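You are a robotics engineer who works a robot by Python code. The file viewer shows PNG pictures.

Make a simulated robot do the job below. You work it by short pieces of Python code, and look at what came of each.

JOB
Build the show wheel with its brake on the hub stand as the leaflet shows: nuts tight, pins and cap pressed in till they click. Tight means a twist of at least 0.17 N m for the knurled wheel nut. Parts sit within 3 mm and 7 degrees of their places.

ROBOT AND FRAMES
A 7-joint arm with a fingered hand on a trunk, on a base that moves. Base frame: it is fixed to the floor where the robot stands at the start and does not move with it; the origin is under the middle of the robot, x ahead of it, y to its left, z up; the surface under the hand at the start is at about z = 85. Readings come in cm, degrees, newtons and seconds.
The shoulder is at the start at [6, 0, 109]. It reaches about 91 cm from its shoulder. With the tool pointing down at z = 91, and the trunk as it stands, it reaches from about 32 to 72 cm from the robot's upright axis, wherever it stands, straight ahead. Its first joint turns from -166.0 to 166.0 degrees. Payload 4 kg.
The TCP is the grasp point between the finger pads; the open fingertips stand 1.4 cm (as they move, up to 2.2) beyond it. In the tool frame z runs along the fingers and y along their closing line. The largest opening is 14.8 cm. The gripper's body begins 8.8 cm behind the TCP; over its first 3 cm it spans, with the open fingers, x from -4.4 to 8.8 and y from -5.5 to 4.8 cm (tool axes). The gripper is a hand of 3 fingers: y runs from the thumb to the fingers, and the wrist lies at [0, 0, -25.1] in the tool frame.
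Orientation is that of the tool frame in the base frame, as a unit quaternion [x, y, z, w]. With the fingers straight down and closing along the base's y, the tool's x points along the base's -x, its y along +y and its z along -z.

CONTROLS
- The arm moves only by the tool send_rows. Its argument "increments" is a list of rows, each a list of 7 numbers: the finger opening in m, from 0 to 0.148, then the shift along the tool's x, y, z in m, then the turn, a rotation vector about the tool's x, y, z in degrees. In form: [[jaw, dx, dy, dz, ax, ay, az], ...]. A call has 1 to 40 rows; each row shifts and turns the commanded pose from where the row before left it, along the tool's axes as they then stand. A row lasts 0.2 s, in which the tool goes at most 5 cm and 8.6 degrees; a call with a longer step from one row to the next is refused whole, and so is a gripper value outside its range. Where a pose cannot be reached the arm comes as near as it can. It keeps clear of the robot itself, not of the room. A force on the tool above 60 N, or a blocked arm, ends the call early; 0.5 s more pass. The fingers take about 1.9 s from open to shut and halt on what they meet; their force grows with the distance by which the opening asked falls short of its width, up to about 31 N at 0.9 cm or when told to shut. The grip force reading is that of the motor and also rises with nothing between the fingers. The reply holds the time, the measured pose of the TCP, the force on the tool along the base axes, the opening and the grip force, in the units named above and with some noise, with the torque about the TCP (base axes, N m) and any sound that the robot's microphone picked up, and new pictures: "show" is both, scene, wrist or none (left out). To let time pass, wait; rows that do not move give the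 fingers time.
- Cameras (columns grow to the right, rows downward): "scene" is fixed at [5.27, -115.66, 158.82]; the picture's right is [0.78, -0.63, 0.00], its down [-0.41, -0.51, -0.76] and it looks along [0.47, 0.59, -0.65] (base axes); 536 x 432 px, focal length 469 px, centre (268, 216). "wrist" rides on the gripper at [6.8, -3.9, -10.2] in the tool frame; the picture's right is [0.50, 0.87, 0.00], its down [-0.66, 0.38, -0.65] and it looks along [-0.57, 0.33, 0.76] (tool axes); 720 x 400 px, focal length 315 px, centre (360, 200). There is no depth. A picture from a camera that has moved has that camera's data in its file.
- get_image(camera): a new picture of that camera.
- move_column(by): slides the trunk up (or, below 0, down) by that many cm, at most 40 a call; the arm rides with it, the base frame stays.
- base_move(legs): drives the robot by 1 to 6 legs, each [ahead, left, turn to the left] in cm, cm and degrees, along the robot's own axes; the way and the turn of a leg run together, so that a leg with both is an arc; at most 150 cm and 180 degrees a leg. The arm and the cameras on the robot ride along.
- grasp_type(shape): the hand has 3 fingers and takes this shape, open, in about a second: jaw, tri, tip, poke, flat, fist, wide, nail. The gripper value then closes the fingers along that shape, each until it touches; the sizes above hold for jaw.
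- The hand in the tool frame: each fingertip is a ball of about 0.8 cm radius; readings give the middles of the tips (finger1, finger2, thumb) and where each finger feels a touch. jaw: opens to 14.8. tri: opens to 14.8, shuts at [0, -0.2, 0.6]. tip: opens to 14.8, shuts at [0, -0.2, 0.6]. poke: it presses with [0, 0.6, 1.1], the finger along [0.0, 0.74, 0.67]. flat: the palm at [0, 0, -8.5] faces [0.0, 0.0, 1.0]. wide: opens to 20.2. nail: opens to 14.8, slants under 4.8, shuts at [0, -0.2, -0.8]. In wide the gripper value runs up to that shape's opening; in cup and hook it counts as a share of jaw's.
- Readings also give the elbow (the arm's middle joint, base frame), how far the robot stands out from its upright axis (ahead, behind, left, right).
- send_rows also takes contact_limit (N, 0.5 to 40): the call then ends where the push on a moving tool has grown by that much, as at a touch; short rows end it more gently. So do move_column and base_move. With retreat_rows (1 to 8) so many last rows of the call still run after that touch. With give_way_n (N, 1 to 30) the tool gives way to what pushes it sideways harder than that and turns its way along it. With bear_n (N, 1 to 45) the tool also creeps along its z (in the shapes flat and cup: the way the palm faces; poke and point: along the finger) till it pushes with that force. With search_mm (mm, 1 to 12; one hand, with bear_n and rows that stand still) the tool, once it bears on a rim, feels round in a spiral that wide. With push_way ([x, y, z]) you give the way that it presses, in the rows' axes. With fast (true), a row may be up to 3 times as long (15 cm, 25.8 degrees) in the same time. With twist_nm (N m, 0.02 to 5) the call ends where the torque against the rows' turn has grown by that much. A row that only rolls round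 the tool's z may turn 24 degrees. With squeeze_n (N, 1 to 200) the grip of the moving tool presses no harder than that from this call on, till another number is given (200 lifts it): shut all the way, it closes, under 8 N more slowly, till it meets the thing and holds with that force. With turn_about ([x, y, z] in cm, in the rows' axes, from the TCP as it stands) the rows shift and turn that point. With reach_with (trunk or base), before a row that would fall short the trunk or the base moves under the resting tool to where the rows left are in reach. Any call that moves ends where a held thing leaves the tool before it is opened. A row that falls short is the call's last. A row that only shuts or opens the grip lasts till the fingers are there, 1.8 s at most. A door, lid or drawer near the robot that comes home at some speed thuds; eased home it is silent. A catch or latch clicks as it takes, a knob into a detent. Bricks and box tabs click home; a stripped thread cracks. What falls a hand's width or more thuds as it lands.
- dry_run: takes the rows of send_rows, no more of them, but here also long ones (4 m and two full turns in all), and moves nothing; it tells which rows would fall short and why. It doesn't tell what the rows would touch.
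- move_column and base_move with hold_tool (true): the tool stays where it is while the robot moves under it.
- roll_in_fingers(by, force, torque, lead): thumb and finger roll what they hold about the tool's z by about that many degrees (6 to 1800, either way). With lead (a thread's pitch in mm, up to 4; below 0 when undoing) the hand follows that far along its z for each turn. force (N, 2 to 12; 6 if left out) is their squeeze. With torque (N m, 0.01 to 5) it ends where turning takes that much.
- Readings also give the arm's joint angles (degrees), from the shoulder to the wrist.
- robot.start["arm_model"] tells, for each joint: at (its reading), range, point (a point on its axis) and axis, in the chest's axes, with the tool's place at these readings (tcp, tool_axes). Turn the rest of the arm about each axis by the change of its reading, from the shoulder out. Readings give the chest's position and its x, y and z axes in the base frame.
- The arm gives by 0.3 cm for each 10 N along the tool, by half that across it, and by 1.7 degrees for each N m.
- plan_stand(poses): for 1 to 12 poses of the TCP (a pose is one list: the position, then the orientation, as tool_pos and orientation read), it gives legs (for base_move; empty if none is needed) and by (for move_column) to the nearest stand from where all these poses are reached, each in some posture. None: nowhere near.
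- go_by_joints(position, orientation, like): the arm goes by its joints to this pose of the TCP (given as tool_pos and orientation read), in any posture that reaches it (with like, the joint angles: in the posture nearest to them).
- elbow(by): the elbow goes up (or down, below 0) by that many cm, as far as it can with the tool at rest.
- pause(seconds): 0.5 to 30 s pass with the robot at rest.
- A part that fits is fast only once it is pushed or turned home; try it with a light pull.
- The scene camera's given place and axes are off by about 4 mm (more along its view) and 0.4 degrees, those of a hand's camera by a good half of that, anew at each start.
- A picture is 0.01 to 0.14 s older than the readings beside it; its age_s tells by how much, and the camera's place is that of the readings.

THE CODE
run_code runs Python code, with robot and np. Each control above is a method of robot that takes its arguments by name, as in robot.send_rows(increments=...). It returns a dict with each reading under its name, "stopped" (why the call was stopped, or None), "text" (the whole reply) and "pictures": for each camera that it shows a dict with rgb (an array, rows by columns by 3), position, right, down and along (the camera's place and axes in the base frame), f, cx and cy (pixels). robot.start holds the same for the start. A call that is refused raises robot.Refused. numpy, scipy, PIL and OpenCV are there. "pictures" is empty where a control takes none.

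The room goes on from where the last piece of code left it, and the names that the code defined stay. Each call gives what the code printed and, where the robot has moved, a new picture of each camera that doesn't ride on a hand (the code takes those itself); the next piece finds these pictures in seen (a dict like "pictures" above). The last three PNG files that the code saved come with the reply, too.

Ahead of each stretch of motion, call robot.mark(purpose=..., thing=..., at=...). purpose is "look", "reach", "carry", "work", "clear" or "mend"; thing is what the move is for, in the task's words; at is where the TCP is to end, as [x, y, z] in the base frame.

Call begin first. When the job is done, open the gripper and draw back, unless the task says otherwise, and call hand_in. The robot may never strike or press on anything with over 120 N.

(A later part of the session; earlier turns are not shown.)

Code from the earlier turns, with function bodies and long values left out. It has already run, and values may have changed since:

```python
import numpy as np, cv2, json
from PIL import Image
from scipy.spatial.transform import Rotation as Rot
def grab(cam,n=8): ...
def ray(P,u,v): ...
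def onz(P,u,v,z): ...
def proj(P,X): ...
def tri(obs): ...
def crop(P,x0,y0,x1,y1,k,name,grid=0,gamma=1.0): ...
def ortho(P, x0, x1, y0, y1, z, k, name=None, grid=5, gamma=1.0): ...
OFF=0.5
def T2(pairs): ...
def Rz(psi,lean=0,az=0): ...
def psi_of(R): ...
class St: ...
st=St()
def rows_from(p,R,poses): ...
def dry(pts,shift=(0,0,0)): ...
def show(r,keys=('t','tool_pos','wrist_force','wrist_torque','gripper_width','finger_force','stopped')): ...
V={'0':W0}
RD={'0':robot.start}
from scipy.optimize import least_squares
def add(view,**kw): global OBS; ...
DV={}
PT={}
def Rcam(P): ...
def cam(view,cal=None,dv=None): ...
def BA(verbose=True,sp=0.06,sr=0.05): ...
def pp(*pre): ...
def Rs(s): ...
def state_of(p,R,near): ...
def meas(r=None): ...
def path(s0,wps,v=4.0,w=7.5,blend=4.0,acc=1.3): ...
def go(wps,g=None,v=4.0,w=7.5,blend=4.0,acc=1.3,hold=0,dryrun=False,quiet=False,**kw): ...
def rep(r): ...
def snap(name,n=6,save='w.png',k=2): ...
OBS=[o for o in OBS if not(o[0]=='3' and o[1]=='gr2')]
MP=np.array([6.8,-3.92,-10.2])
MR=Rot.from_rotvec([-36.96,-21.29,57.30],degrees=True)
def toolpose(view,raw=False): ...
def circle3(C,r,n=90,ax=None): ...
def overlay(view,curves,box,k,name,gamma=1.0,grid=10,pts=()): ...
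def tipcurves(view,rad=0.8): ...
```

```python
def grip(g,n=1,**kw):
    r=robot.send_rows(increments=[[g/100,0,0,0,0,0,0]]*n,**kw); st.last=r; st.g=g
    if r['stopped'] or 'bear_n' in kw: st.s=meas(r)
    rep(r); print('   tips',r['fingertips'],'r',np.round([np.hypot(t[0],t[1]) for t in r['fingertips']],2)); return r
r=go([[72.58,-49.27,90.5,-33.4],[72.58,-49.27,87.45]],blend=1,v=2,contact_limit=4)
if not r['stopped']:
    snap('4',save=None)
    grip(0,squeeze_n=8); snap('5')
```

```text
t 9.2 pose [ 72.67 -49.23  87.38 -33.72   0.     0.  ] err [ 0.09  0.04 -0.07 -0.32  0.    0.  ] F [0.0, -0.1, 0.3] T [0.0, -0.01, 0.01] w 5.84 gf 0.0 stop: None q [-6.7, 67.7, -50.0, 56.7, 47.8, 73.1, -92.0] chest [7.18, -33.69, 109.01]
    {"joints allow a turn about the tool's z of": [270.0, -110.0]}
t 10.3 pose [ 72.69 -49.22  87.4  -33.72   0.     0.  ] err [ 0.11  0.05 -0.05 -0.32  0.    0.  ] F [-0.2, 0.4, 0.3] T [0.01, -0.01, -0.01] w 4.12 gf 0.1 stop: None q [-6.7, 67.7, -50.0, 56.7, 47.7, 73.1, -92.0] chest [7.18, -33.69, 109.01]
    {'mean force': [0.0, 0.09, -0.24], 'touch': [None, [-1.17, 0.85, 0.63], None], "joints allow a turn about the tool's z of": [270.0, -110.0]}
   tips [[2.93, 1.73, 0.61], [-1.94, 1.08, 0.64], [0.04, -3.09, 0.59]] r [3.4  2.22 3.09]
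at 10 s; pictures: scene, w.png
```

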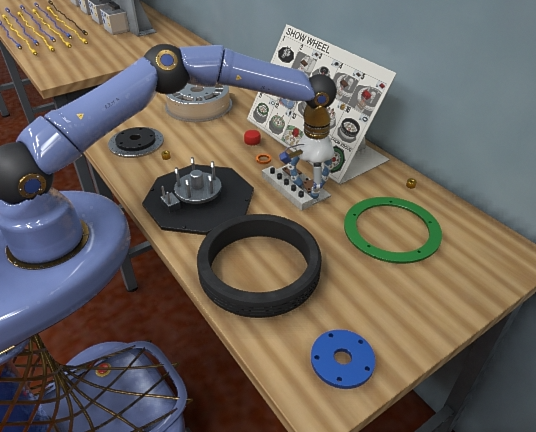

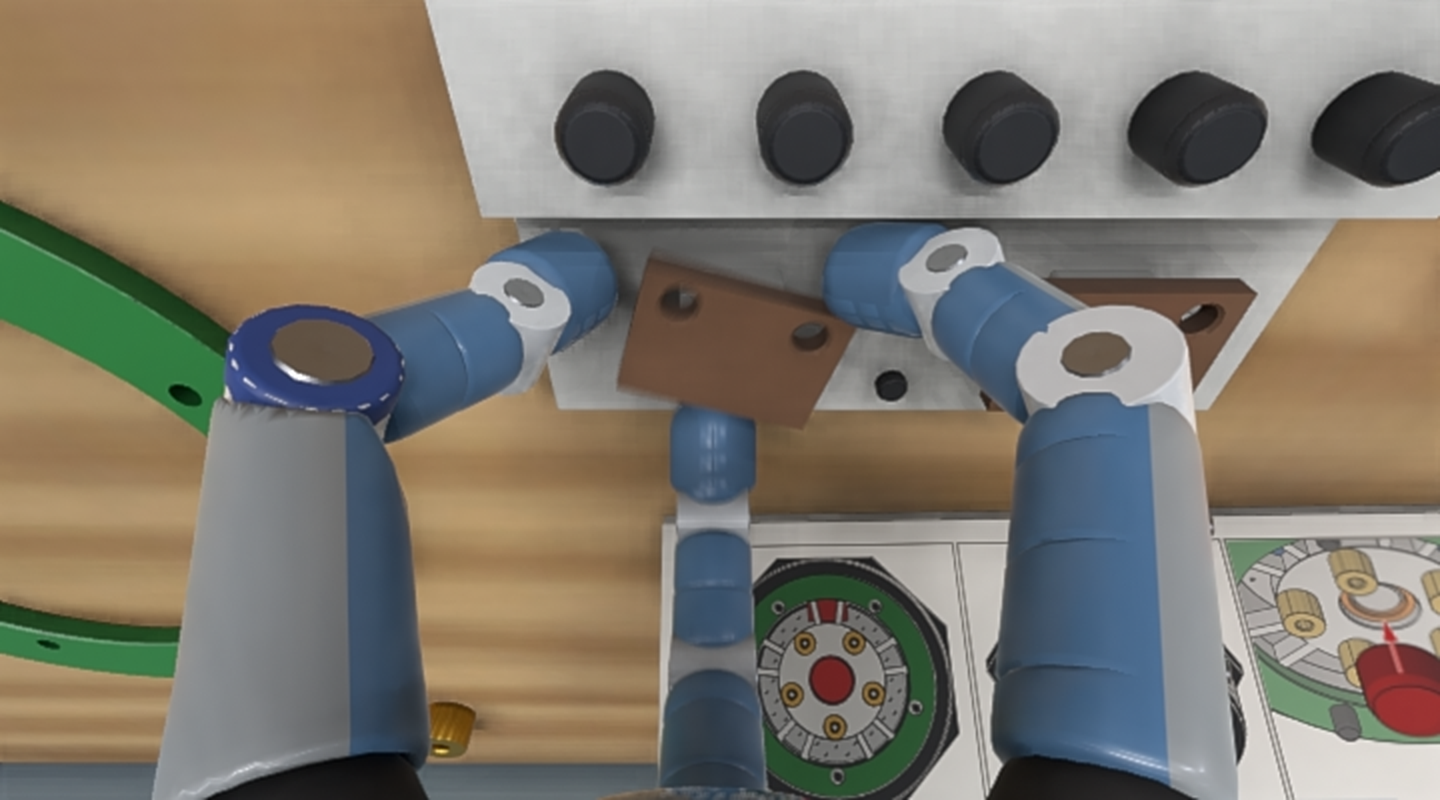

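```python
print(st.last['text'])
snap('5',save='w.png'); crop(V['4'],230,80,500,270,5,'c1.png',grid=10); crop(V['5'],230,80,500,270,5,'c2.png',grid=10)
print(toolpose('4')[0],toolpose('5')[0])
```

```text
t: 10.3
tool_pos: [72.69, -49.22, 87.4]
orientation: [0.29, 0.957, 0.0, 0.0]
wrist_force: [-0.2, 0.4, 0.3]
mean force: [0.0, 0.09, -0.24]
wrist_torque: [0.01, -0.01, -0.01]
gripper_width: 4.12
finger_force: 0.1
shape: jaw
fingertips: [[2.93, 1.73, 0.61], [-1.94, 1.08, 0.64], [0.04, -3.09, 0.59]]
touch: [-, [-1.17, 0.85, 0.63], -]
joint angles: [-6.7, 67.7, -50.0, 56.7, 47.7, 73.1, -92.0]
elbow: [45.22, -32.75, 119.65]
joints allow a turn about the tool's z of: [270.0, -110.0]
trunk travel left (down, up): [-52.5, 6.5]
robot x, y, heading: [7.11, -33.83, -0.3]
stands out: [71.9, 32.2, 32.1, 32.1]
chest position: [7.18, -33.69, 109.01]
chest axes: [[1.0, -0.0055, -0.0001], [0.0055, 1.0, 0.0], [0.0001, 0.0, 1.0]]
[ 72.582 -49.369  87.475] [ 72.604 -49.36   87.487]
at 11 s; pictures: w.png, c1.png, c2.png
```

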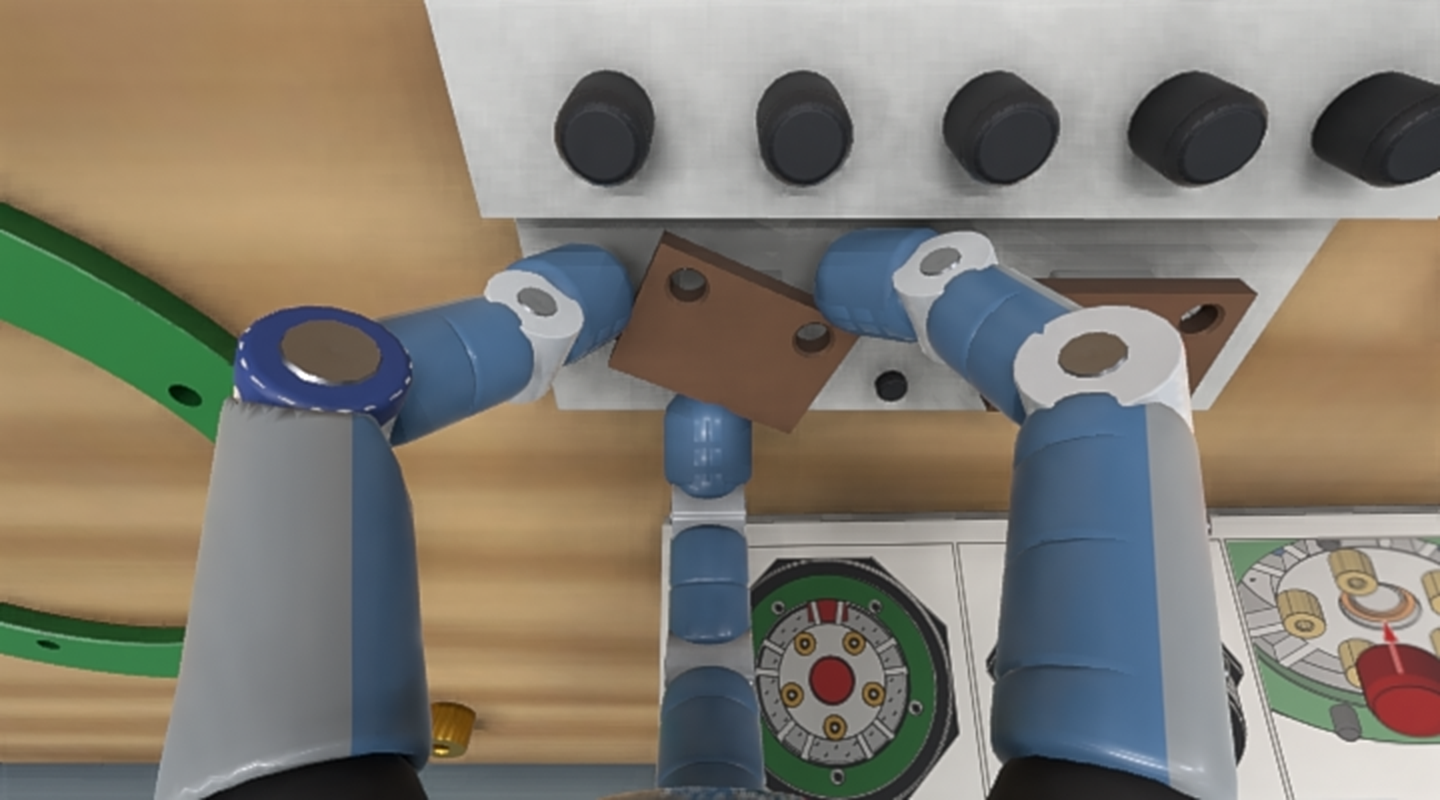

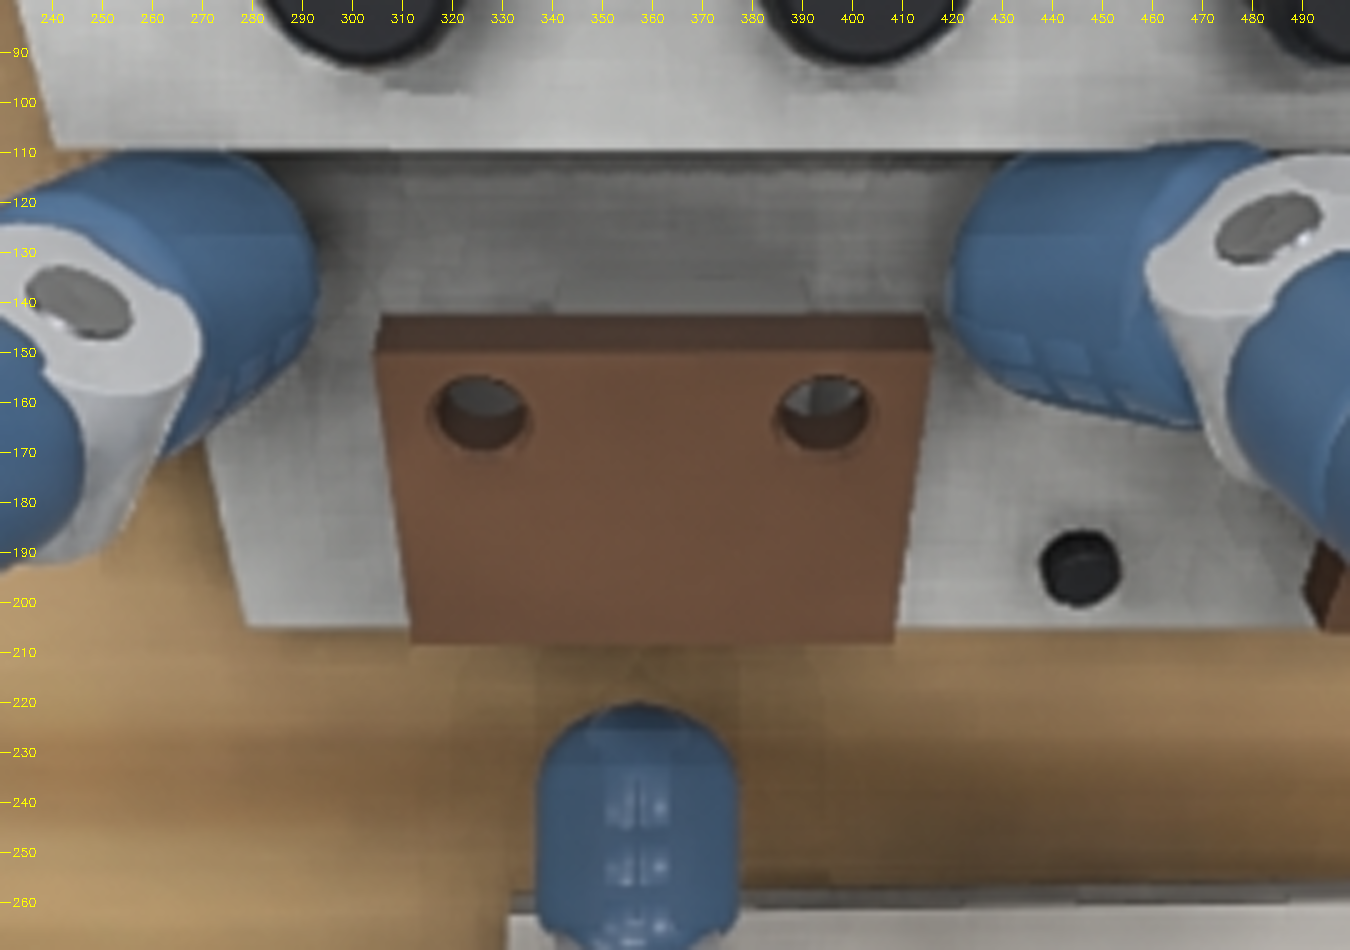

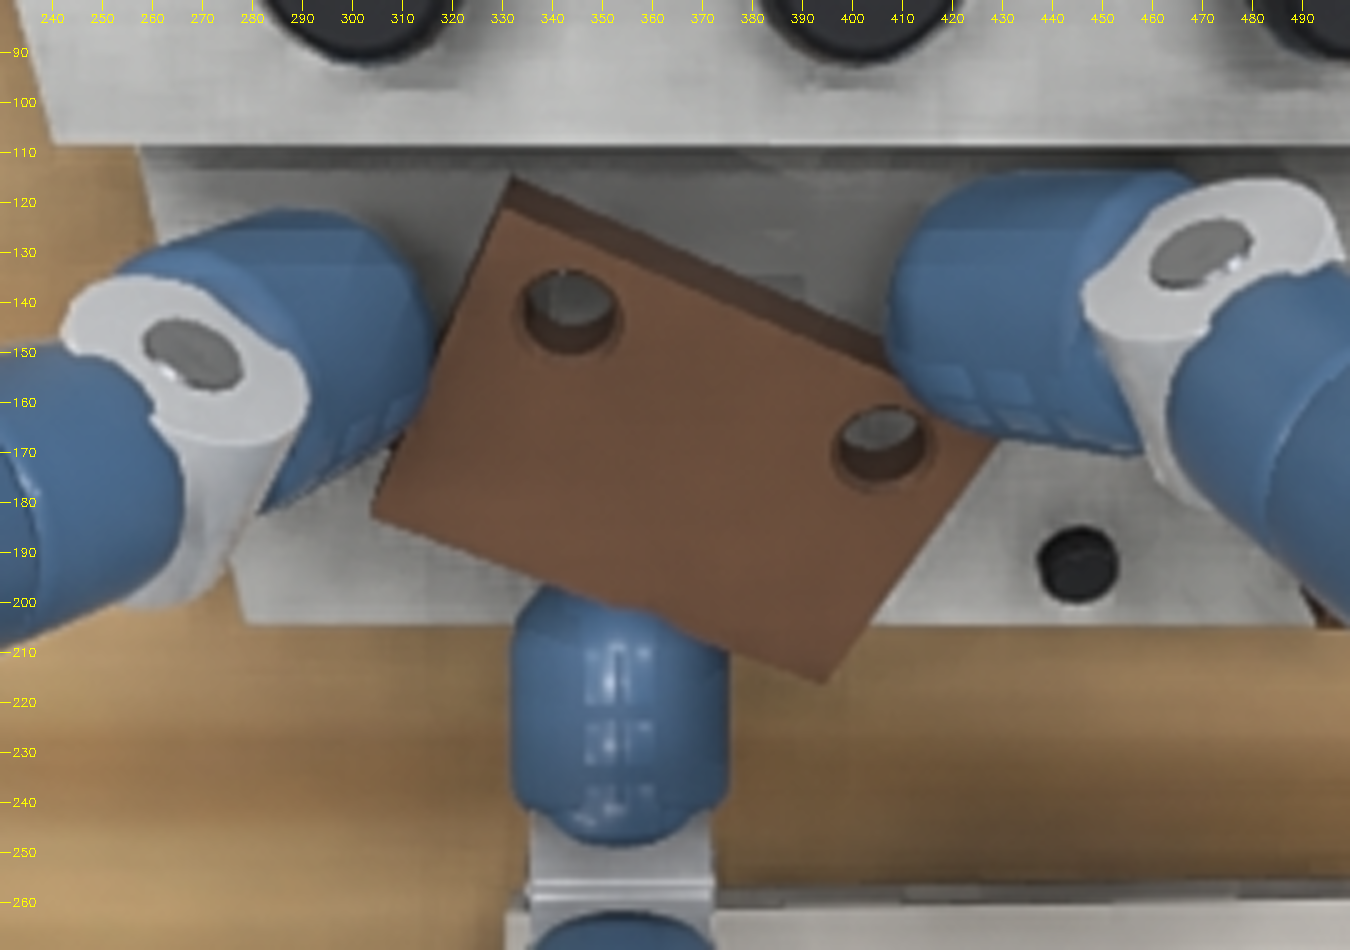

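```python
r=grip(0,squeeze_n=10); snap('5',save=None)
crop(V['5'],290,100,450,230,8,'c2.png',grid=10)
p,R=toolpose('5'); print(p,psi_of(R)); print([p+R.apply(t) for t in r['fingertips']])
```

```text
t 11.4 pose [ 72.69 -49.23  87.39 -33.72   0.     0.  ] err [ 0.11  0.04 -0.06 -0.32  0.    0.  ] F [-0.4, 0.2, -0.3] T [0.0, 0.0, 0.0] w 3.57 gf 9.9 stop: None q [-6.7, 67.7, -50.0, 56.7, 47.7, 73.1, -92.0] chest [7.18, -33.69, 109.01]
    {'mean force': [-0.02, 0.03, 0.23], 'touch': [[2.24, 1.14, 0.49], [-0.85, 0.76, 0.47], [0.03, -1.82, 0.31]], "joints allow a turn about the tool's z of": [270.0, -110.0]}
   tips [[2.39, 1.16, 0.56], [-1.53, 0.74, 0.41], [-0.06, -2.33, 0.36]] r [2.66 1.7  2.33]
[ 72.604 -49.36   87.477] -33.58089140115015
[array([ 71.256, -47.073,  86.911]), array([ 74.289, -49.591,  87.071]), array([ 71.366, -51.335,  87.117])]
at 11 s; pictures: scene, c2.png
```

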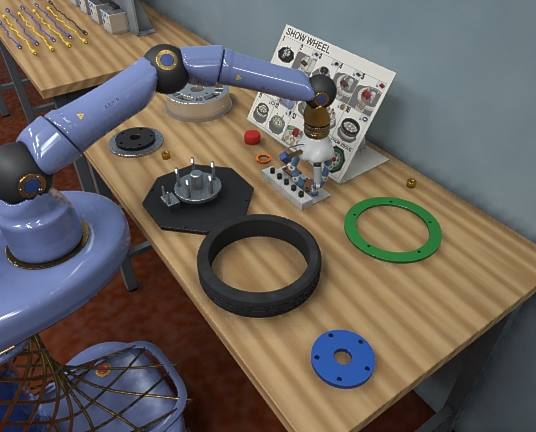

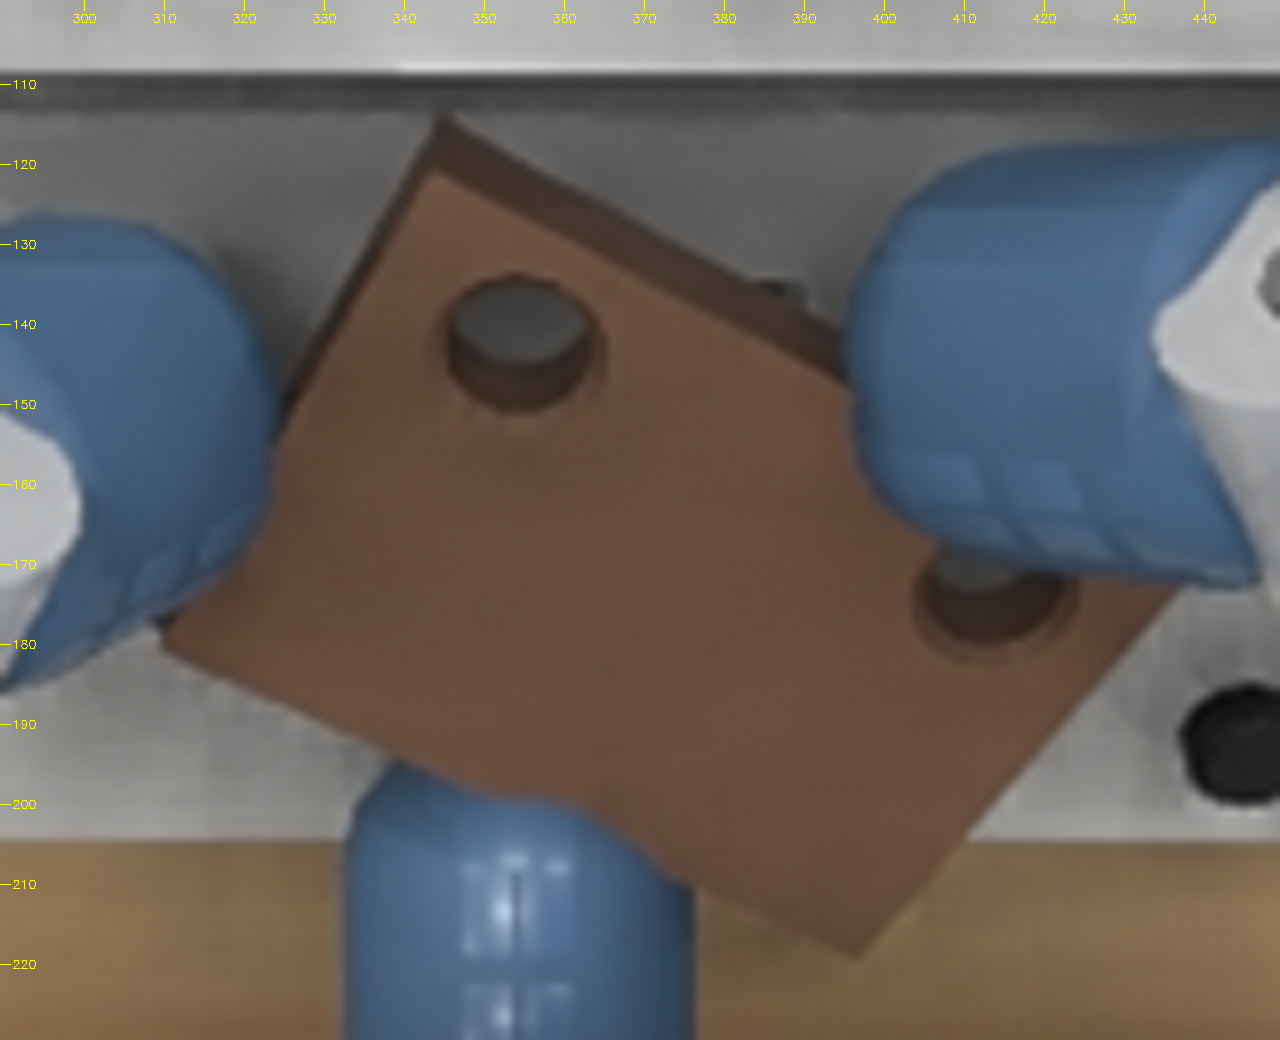

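```python
add('4',p1a=(304.3,149.8),p1b=(415.9,149.8),p1c=(408.4,208.2),p1d=(311.8,208.1),p1h1=(325.8,162),p1h2=(394.2,162),tr3=(278.8,204.5),tr5=(240.7,108.7),tdot=(445.6,194.5),gr1=(91,197.3))
BA(); pp('p1','tr')
c=cam('4'); q={o[1]:onz(c,o[2]+OFF,o[3]+OFF,87.3) for o in OBS if o[0]=='4' and o[1].startswith('p1')}
print({k:np.round(v,2) for k,v in q.items()})
print(np.linalg.norm(q['p1a']-q['p1b']),np.linalg.norm(q['p1c']-q['p1d']),np.linalg.norm(q['p1a']-q['p1d']),np.linalg.norm(q['p1h1']-q['p1h2']),np.linalg.norm((q['p1h1']+q['p1h2']-q['p1a']-q['p1b'])/2))
def fitrigid(view,model,uv,x0,tilt_sd=3.0,zprior=None):
    P=cam(view); model=np.array(model,float); uv=np.array(uv,float)+OFF
    def T(x): return (Rot.from_rotvec([x[4],x[5],0],degrees=True)*Rot.from_euler('z',x[3],degrees=True))
    def f(x):
        e=((proj(P,T(x).apply(model)+x[:3])-uv)/0.4).ravel()
        return np.r_[e,x[4:]/tilt_sd,[] if zprior is None else [(x[2]-zprior[0])/zprior[1]]]
    s=least_squares(f,np.r_[x0,0,0]); print('fit',s.x,'res px',np.round(s.fun[:2*len(uv)]*0.4,1),'sd',np.sqrt(np.diag(np.linalg.inv(s.jac.T@s.jac))))
    return s.x[:3],T(s.x)
# pad model: origin mid of holes on top face; +x toward the inner edge
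PADM={'a':(-0.55,-2.2,0),'b':(-0.55,2.2,0),'c':(2.45,2.2,0),'d':(2.45,-2.2,0),'h1':(0,-1.4,0),'h2':(0,1.4,0)}
fitrigid('4',[PADM[k] for k in('a','b','c','d','h1','h2')],[(304.3,149.8),(415.9,149.8),(408.4,208.2),(311.8,208.1),(325.8,162),(394.2,162)],[71.7,-49.2,87.3,-3])
pp5,pR5=fitrigid('5',[PADM[k] for k in('a','c','d','h1')],[(343.6,120.6),(396.6,219.5),(309.2,180.5),(354.4,142.4)],[71.7,-49.2,87.3,-30],zprior=(87.3,0.1))
p,R=toolpose('5'); print('tips in pad frame',[pR5.inv().apply(p+R.apply(t)-pp5) for t in st.last['fingertips']])
```

```text
w [ 0.085 -0.058 -0.09  -0.22   0.045 -0.054] sd [0.167 0.172 0.181 0.109 0.117 0.124]
s [ 0.071  0.268 -0.025 -0.173 -0.039  0.021]
0 29 rms 0.17 [ 0.02 -0.02  0.   -0.   -0.03 -0.02] []
1 41 rms 0.23 [-0.02  0.    0.03  0.01  0.03  0.01] []
2 18 rms 0.13 [-0.04  0.05 -0.04  0.    0.01  0.  ] []
3 17 rms 0.13 [ 0.07 -0.03 -0.02 -0.01 -0.01 -0.01] []
4 10 rms 0.15 [-0.02  0.01  0.03 -0.   -0.    0.02] []
S 46 rms 0.24 0 []
p1a [ 71.05 -51.3   87.26] | p1b [ 71.37 -46.96  87.14] | p1c [ 74.28 -47.16  87.37] | p1d [ 74.06 -51.48  87.33] | p1h1 [ 71.67 -50.55  87.26] | p1h2 [ 71.8  -47.81  87.31] | tr1 [ 65.83 -53.02  87.36] | tr2 [ 67.05 -35.96  87.21] | tr3 [ 75.24 -53.59  85.66] | tr4 [ 76.06 -36.91  85.95] | tr5 [ 69.24 -53.26  87.24] | tr6 [ 70.25 -36.41  87.35] | 
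{'p1a': array([ 71.02, -51.29,  87.3 ]), 'p1b': array([ 71.28, -46.99,  87.3 ]), 'p1c': array([ 74.35, -47.15,  87.3 ]), 'p1d': array([ 74.08, -51.49,  87.3 ]), 'p1h1': array([ 71.64, -50.54,  87.3 ]), 'p1h2': array([ 71.8 , -47.82,  87.3 ])}
4.310562442338634 4.350003922899692 3.06323947946599 2.7229483027613117 0.5666802852762285
fit [ 71.861 -49.183  87.082  -3.337  -0.009  -2.734] res px [ 0.1  0.1 -0.2  0.2  0.1 -0.  -0.1 -0.  -0.2 -0.1  0.3 -0.1] sd [0.027 0.009 0.039 0.304 0.551 0.557]
fit [ 71.673 -48.156  87.223 -33.616  -1.356  -3.665] res px [-0.3  0.2  0.1 -0.  -0.3 -0.2  0.5  0. ] sd [0.042 0.01  0.071 0.256 0.739 0.751]
tips in pad frame [array([-0.965,  0.666, -0.26 ]), array([ 2.957,  0.249, -0.353]), array([ 1.496, -2.82 , -0.161])]
at 11 s; pictures: none, as the robot has not moved
```

```python
PADM={'a':(-0.577,-2.2,0),'b':(-0.577,2.2,0),'c':(2.54,2.2,0),'d':(2.54,-2.2,0),'h1':(0,-1.39,0),'h2':(0,1.39,0)}
pp5,pR5=fitrigid('5',[PADM[k] for k in('a','c','d','h1')],[(343.6,120.6),(396.6,219.5),(309.2,180.5),(354.4,142.4)],[71.7,-49.2,87.3,-30],zprior=(87.2,0.1))
p,R=toolpose('5'); inh=R.inv().apply(pp5-p); dpsi=np.degrees(np.arctan2(*pR5.apply([1,0,0])[1::-1]))-psi_of(R); print(inh,dpsi)
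gm=(PT['gpL']+PT['gpR'])/2; psi=-3.6-dpsi; tp=gm-Rz(psi).apply(inh); print(gm,tp,psi)
robot.mark(purpose='carry',thing='first brake pad',at=[float(tp[0]),float(tp[1]),91.0])
r=go([[72.58,-49.27,93.5,-33.4],[60,-43,99,-22],[tp[0],tp[1],98.5,psi]],blend=[3,8]); snap('6'); print(r['fingertips'],r.get('touch'))
```

```text
fit [ 71.695 -48.155  87.182 -32.72    1.025  -2.305] res px [-0.4 -0.1 -0.1 -0.  -0.  -0.   0.6  0.1] sd [0.042 0.01  0.071 0.254 0.698 0.714]
[1.425 0.501 0.291] 0.835616223319299
[ 40.647 -32.891  91.677] [ 42.029 -33.501  91.969] -4.435616223319299
t 14.5 pose [ 42.29 -33.26  98.5   -4.59   0.12   0.22] err [ 0.26  0.24  0.   -0.15  0.12  0.22] F [-0.2, -0.9, -0.6] T [0.0, -0.01, -0.03] w 3.56 gf 10.1 stop: None q [-97.5, 11.1, -101.7, 134.1, 14.6, 49.1, -99.9] chest [7.18, -33.72, 108.95]
    {'touch': [[2.32, 1.34, 0.46], [-0.73, 0.5, 0.41], [-0.07, -1.77, 0.27]], "joints allow a turn about the tool's z of": [330.0, -80.0]}
[[2.49, 1.47, 0.55], [-1.31, 0.48, 0.31], [0.02, -2.08, 0.35]] [[2.32, 1.34, 0.46], [-0.73, 0.5, 0.41], [-0.07, -1.77, 0.27]]
at 14 s; pictures: scene, w.png
```

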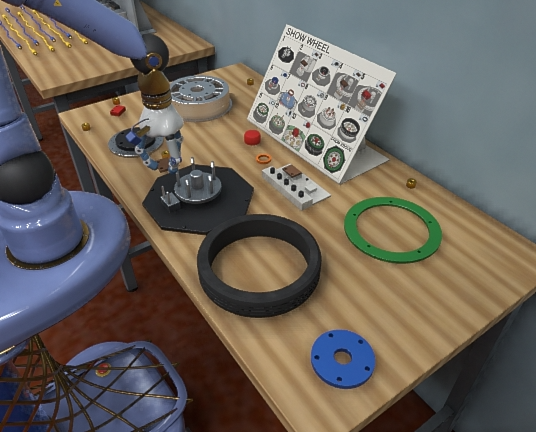

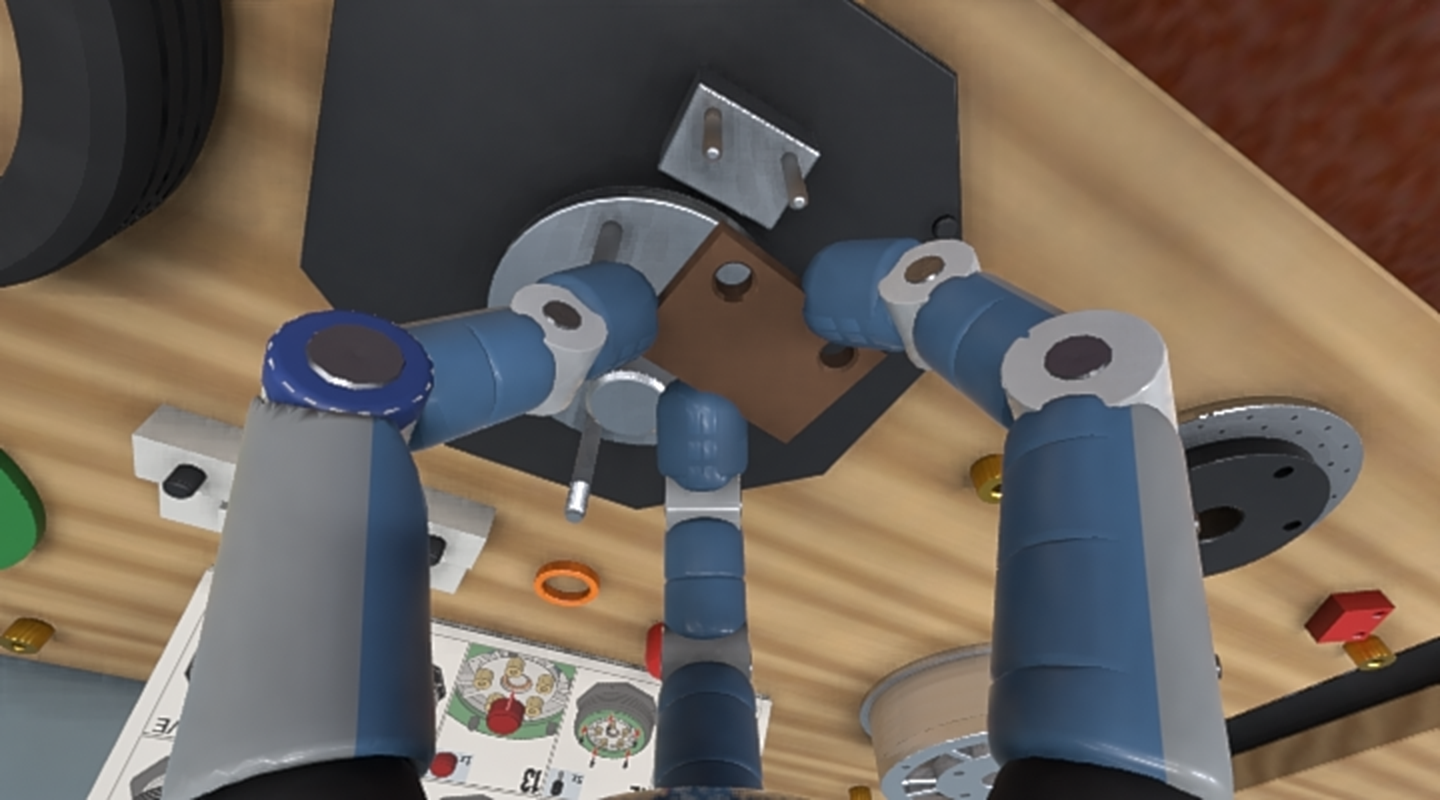

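```python
snap('6b',save=None)
print(np.abs(V['6b']['f32']-V['6']['f32'])[100:230,310:450].mean())
crop(V['6b'],310,25,450,125,10,'c1.png',grid=10); crop(V['6b'],310,100,450,230,10,'c2.png',grid=10); crop(V['6b'],230,170,450,320,6,'c3.png',grid=10)
```

```text
3.8764834
at 14 s; pictures: c1.png, c2.png, c3.png
```

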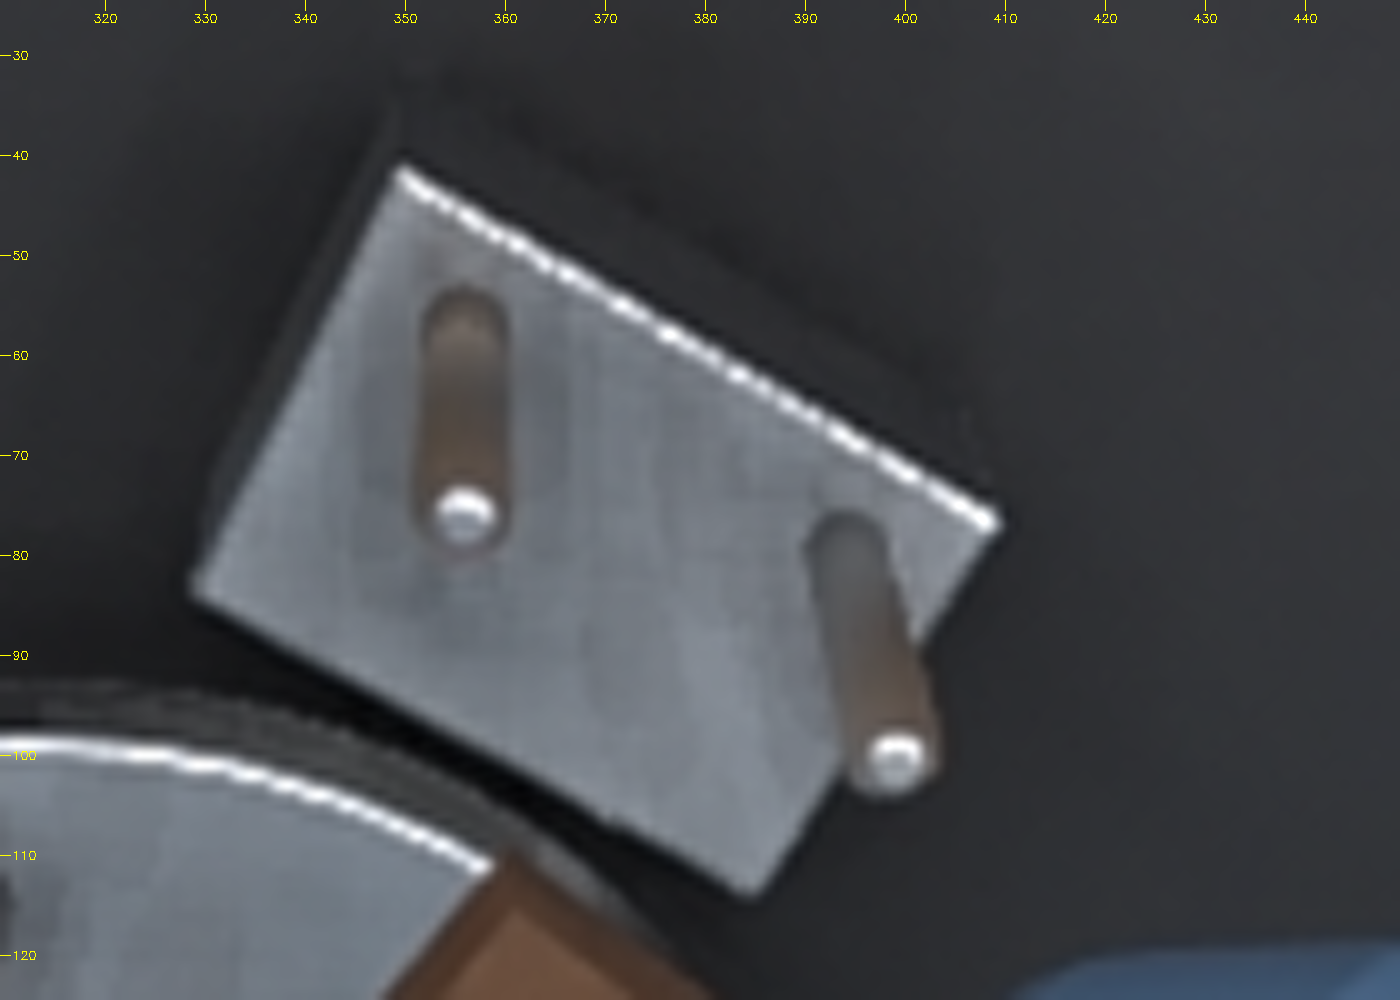

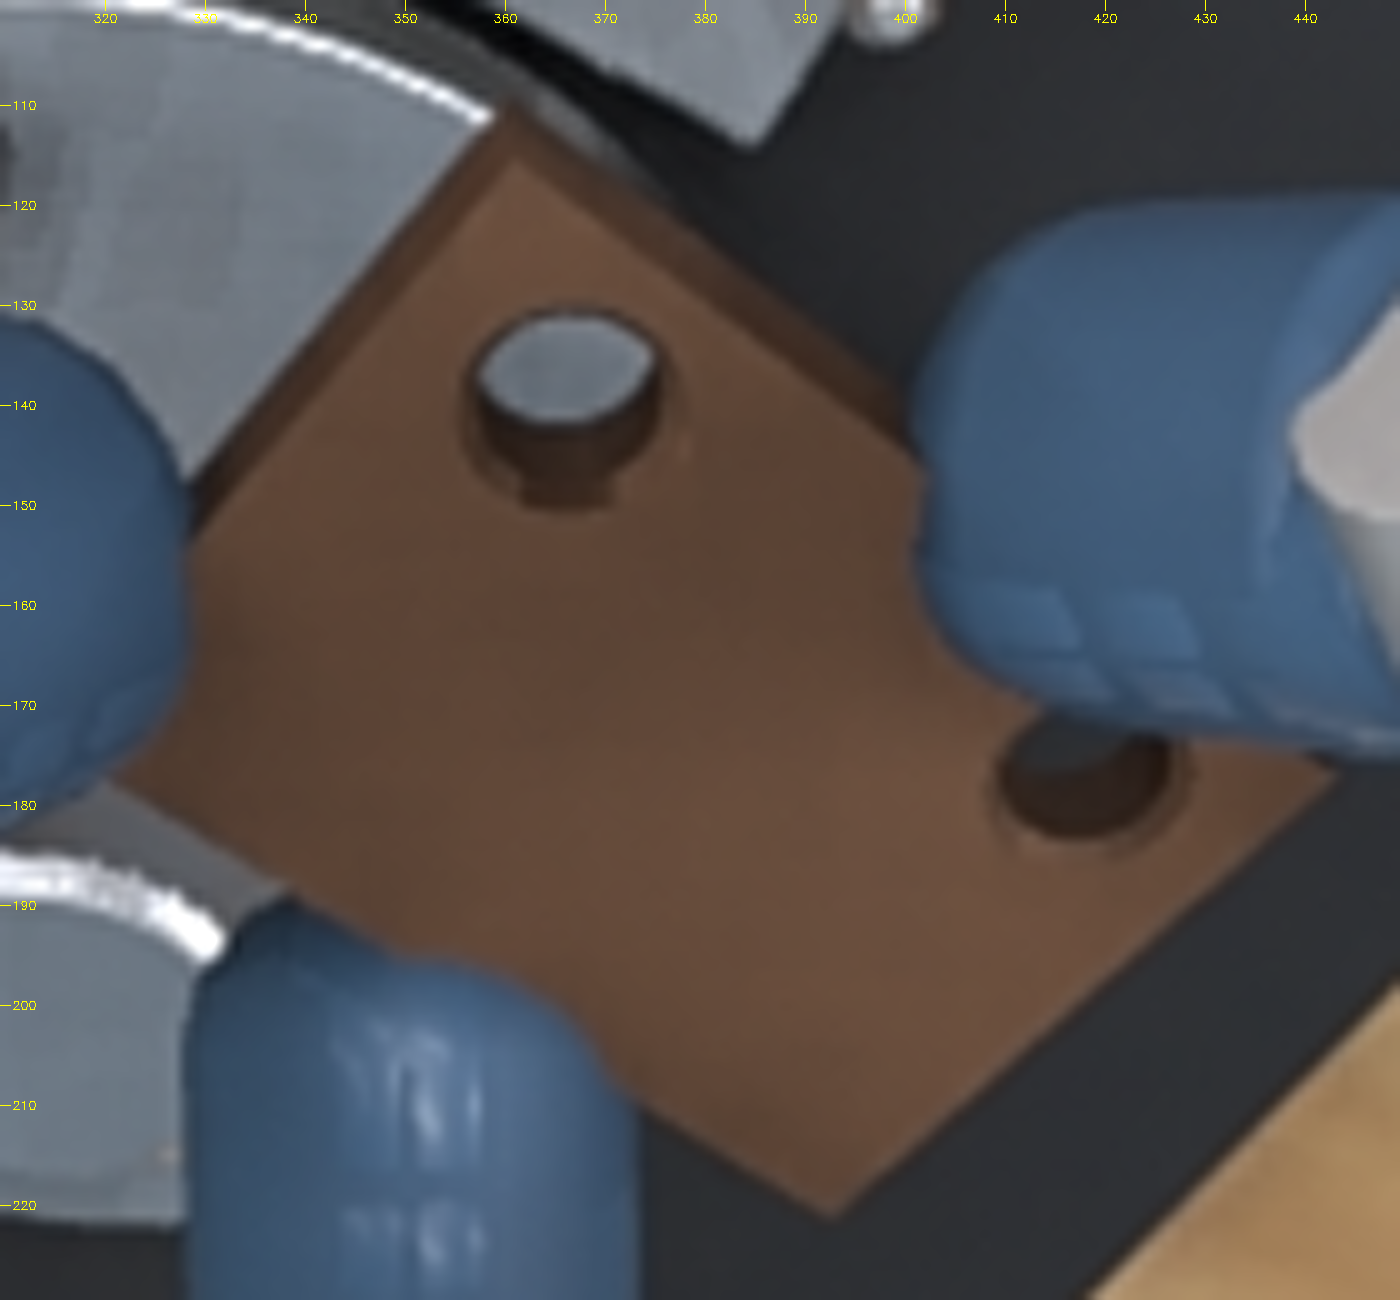

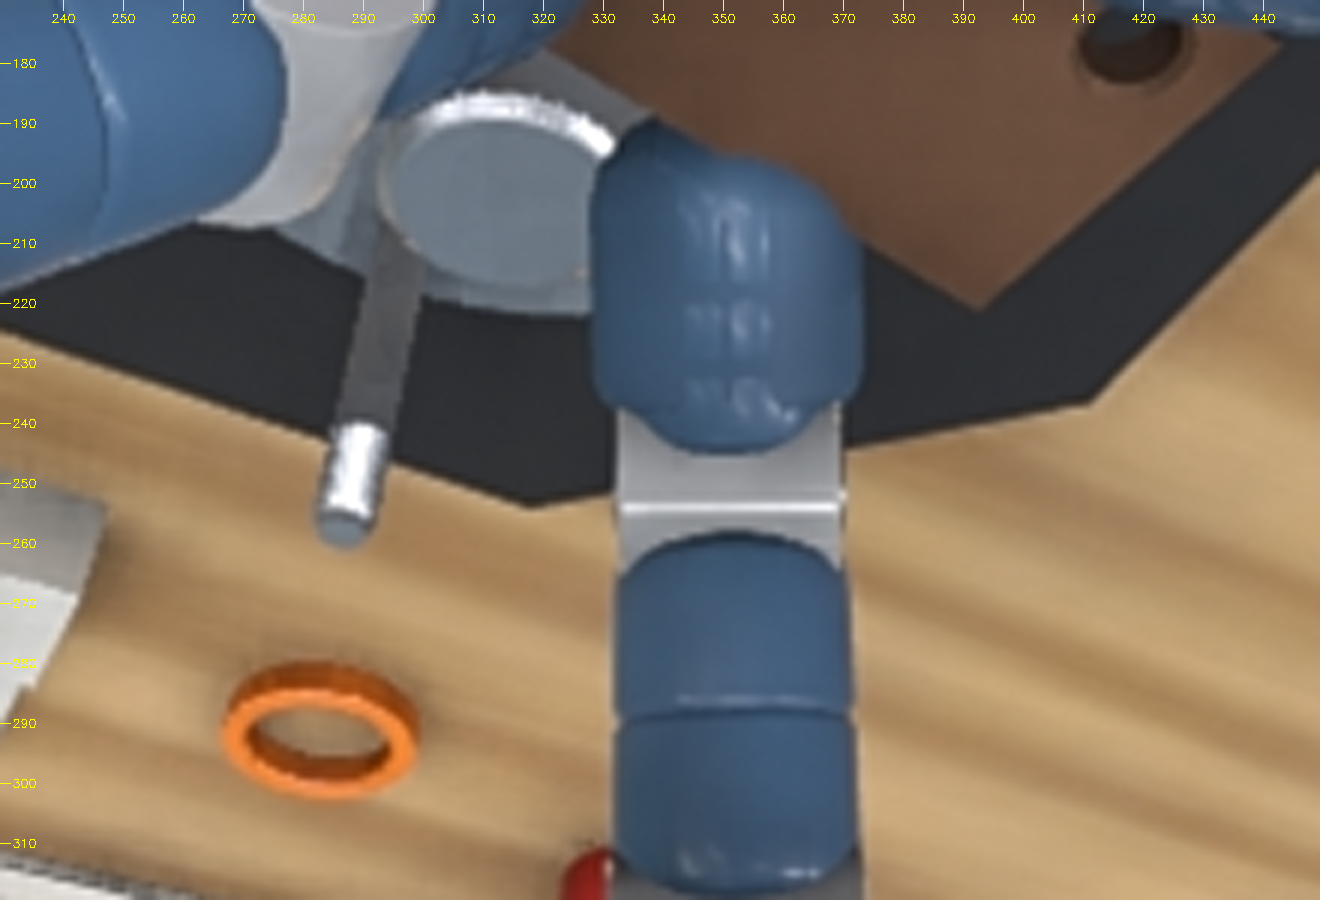

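```python
add('6b',gpR=(356,76.9),gpL=(399.2,101.1),bRo=(349,40.8),bLo=(410,76.8),bRi=(328.3,83.7),bLi=(384.8,114.4),studD=(287,257.6),oct4=(317.8,254),octL3=(411.5,236.8),ring=(283,293.3),octL1=(478,36.5),oct6=(149.7,132.7),dh2=(641.5,236),dh3=(645.7,262.5))
BA(); pp('gp','b','stud','spig','oct','dh')
pq,pR=fitrigid('6b',[PADM[k] for k in('a','b','c','h1','h2')],[(361.2,115.3),(443.3,176.8),(392.8,221.3),(366.6,139.6),(418.3,176.5)],[40.7,-32.9,98.2,-10])
p,R=toolpose('6b'); print(p,psi_of(R))
```

```text
w [ 0.034 -0.107 -0.128 -0.199  0.092 -0.029] sd [0.157 0.17  0.181 0.101 0.107 0.115]
s [ 0.084  0.27  -0.07  -0.19  -0.069  0.047]
0 29 rms 0.20 [ 0.01 -0.02  0.01 -0.01 -0.03 -0.01] []
1 41 rms 0.23 [-0.03  0.01  0.04  0.02  0.03  0.02] []
2 18 rms 0.13 [-0.04  0.04 -0.03  0.    0.01  0.  ] []
3 17 rms 0.13 [ 0.06 -0.03 -0.02 -0.01 -0.01 -0.01] []
4 10 rms 0.15 [-0.03  0.02  0.03  0.   -0.    0.02] []
6b 13 rms 0.14 [ 0.03 -0.02 -0.03 -0.    0.01 -0.01] []
S 46 rms 0.24 0 []
bLi [ 43.06 -30.92  88.41] | bLo [ 40.08 -30.69  88.36] | bRi [ 42.77 -35.27  88.34] | bRo [ 39.83 -35.12  88.39] | dh1 [47.7  -4.45 87.18] | dh2 [44.02 -0.5  87.17] | dh3 [46.67  4.19 87.15] | dh4 [51.87  3.01 87.31] | dh5 [52.68 -2.14 87.06] | gpL [ 40.66 -31.54  91.73] | gpR [ 40.48 -34.33  91.7 ] | oct4 [ 62.12 -28.95  86.11] | oct5 [ 61.55 -39.57  85.98] | octL1 [ 36.47 -27.33  86.06] | octL2 [ 44.4  -20.4   86.12] | octL3 [ 55.   -21.02  86.18] | spig [ 49.01 -33.45  92.85] | studA [ 45.15 -35.98  94.21] | studB [ 45.47 -30.57  94.35] | studC [ 50.71 -29.19  94.26] | studD [ 53.63 -33.73  94.29] | studE [ 50.19 -37.91  94.23] | 
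fit [ 40.552 -32.57   98.342 -13.039  -0.053  -3.183] res px [-0.9  0.2 -0.6  0.2 -0.3 -0.   0.9 -0.3  0.9 -0.2] sd [0.05  0.034 0.094 0.294 1.009 0.667]
[ 42.113 -33.444  98.616] -4.601304761717827
at 14 s; pictures: none, as the robot has not moved
```

```python
import time
def snap(name,n=5,save='w.png',k=2,settle=0.25):
    robot.get_image(camera='wrist'); time.sleep(settle)
    V[name]=grab('wrist',n); RD[name]=st.last
    if save: Image.fromarray(V[name]['rgb']).resize((720*k,400*k),Image.LANCZOS).save(save)
    return V[name]
r=go([[42.17,-33.6,92.8,4.85]],v=2.5); snap('7',save=None); print(r['fingertips'],r.get('touch'))
crop(V['7'],310,90,470,230,9,'c2.png',grid=10)
overlay('7',[np.array([PT[k],PT[k]+[0,0,1.2]]) for k in('gpL','gpR')]+[np.array([PT[k],PT[k]-[0,0,3.3]]) for k in('gpL','gpR')],(220,40,520,260),5,'c1.png')
```

```text
t 15.8 pose [ 42.24 -33.42  92.71   4.81  -0.11  -0.12] err [ 0.07  0.18 -0.09 -0.04 -0.11 -0.12] F [-1.4, -3.2, 0.3] T [0.09, -0.08, -0.04] w 3.64 gf 9.8 stop: None q [-62.9, 14.5, -66.7, 138.2, 21.6, 38.1, -115.6] chest [7.15, -33.72, 108.95]
    {'touch': [[2.38, 1.29, 0.52], [-0.74, 0.49, 0.39], [0.0, -1.73, 0.39]], "joints allow a turn about the tool's z of": [340.0, -70.0]}
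[[2.61, 1.37, 0.55], [-1.23, 0.51, 0.3], [-0.04, -2.26, 0.44]] [[2.38, 1.29, 0.52], [-0.74, 0.49, 0.39], [0.0, -1.73, 0.39]]
at 16 s; pictures: scene, c2.png, c1.png
```

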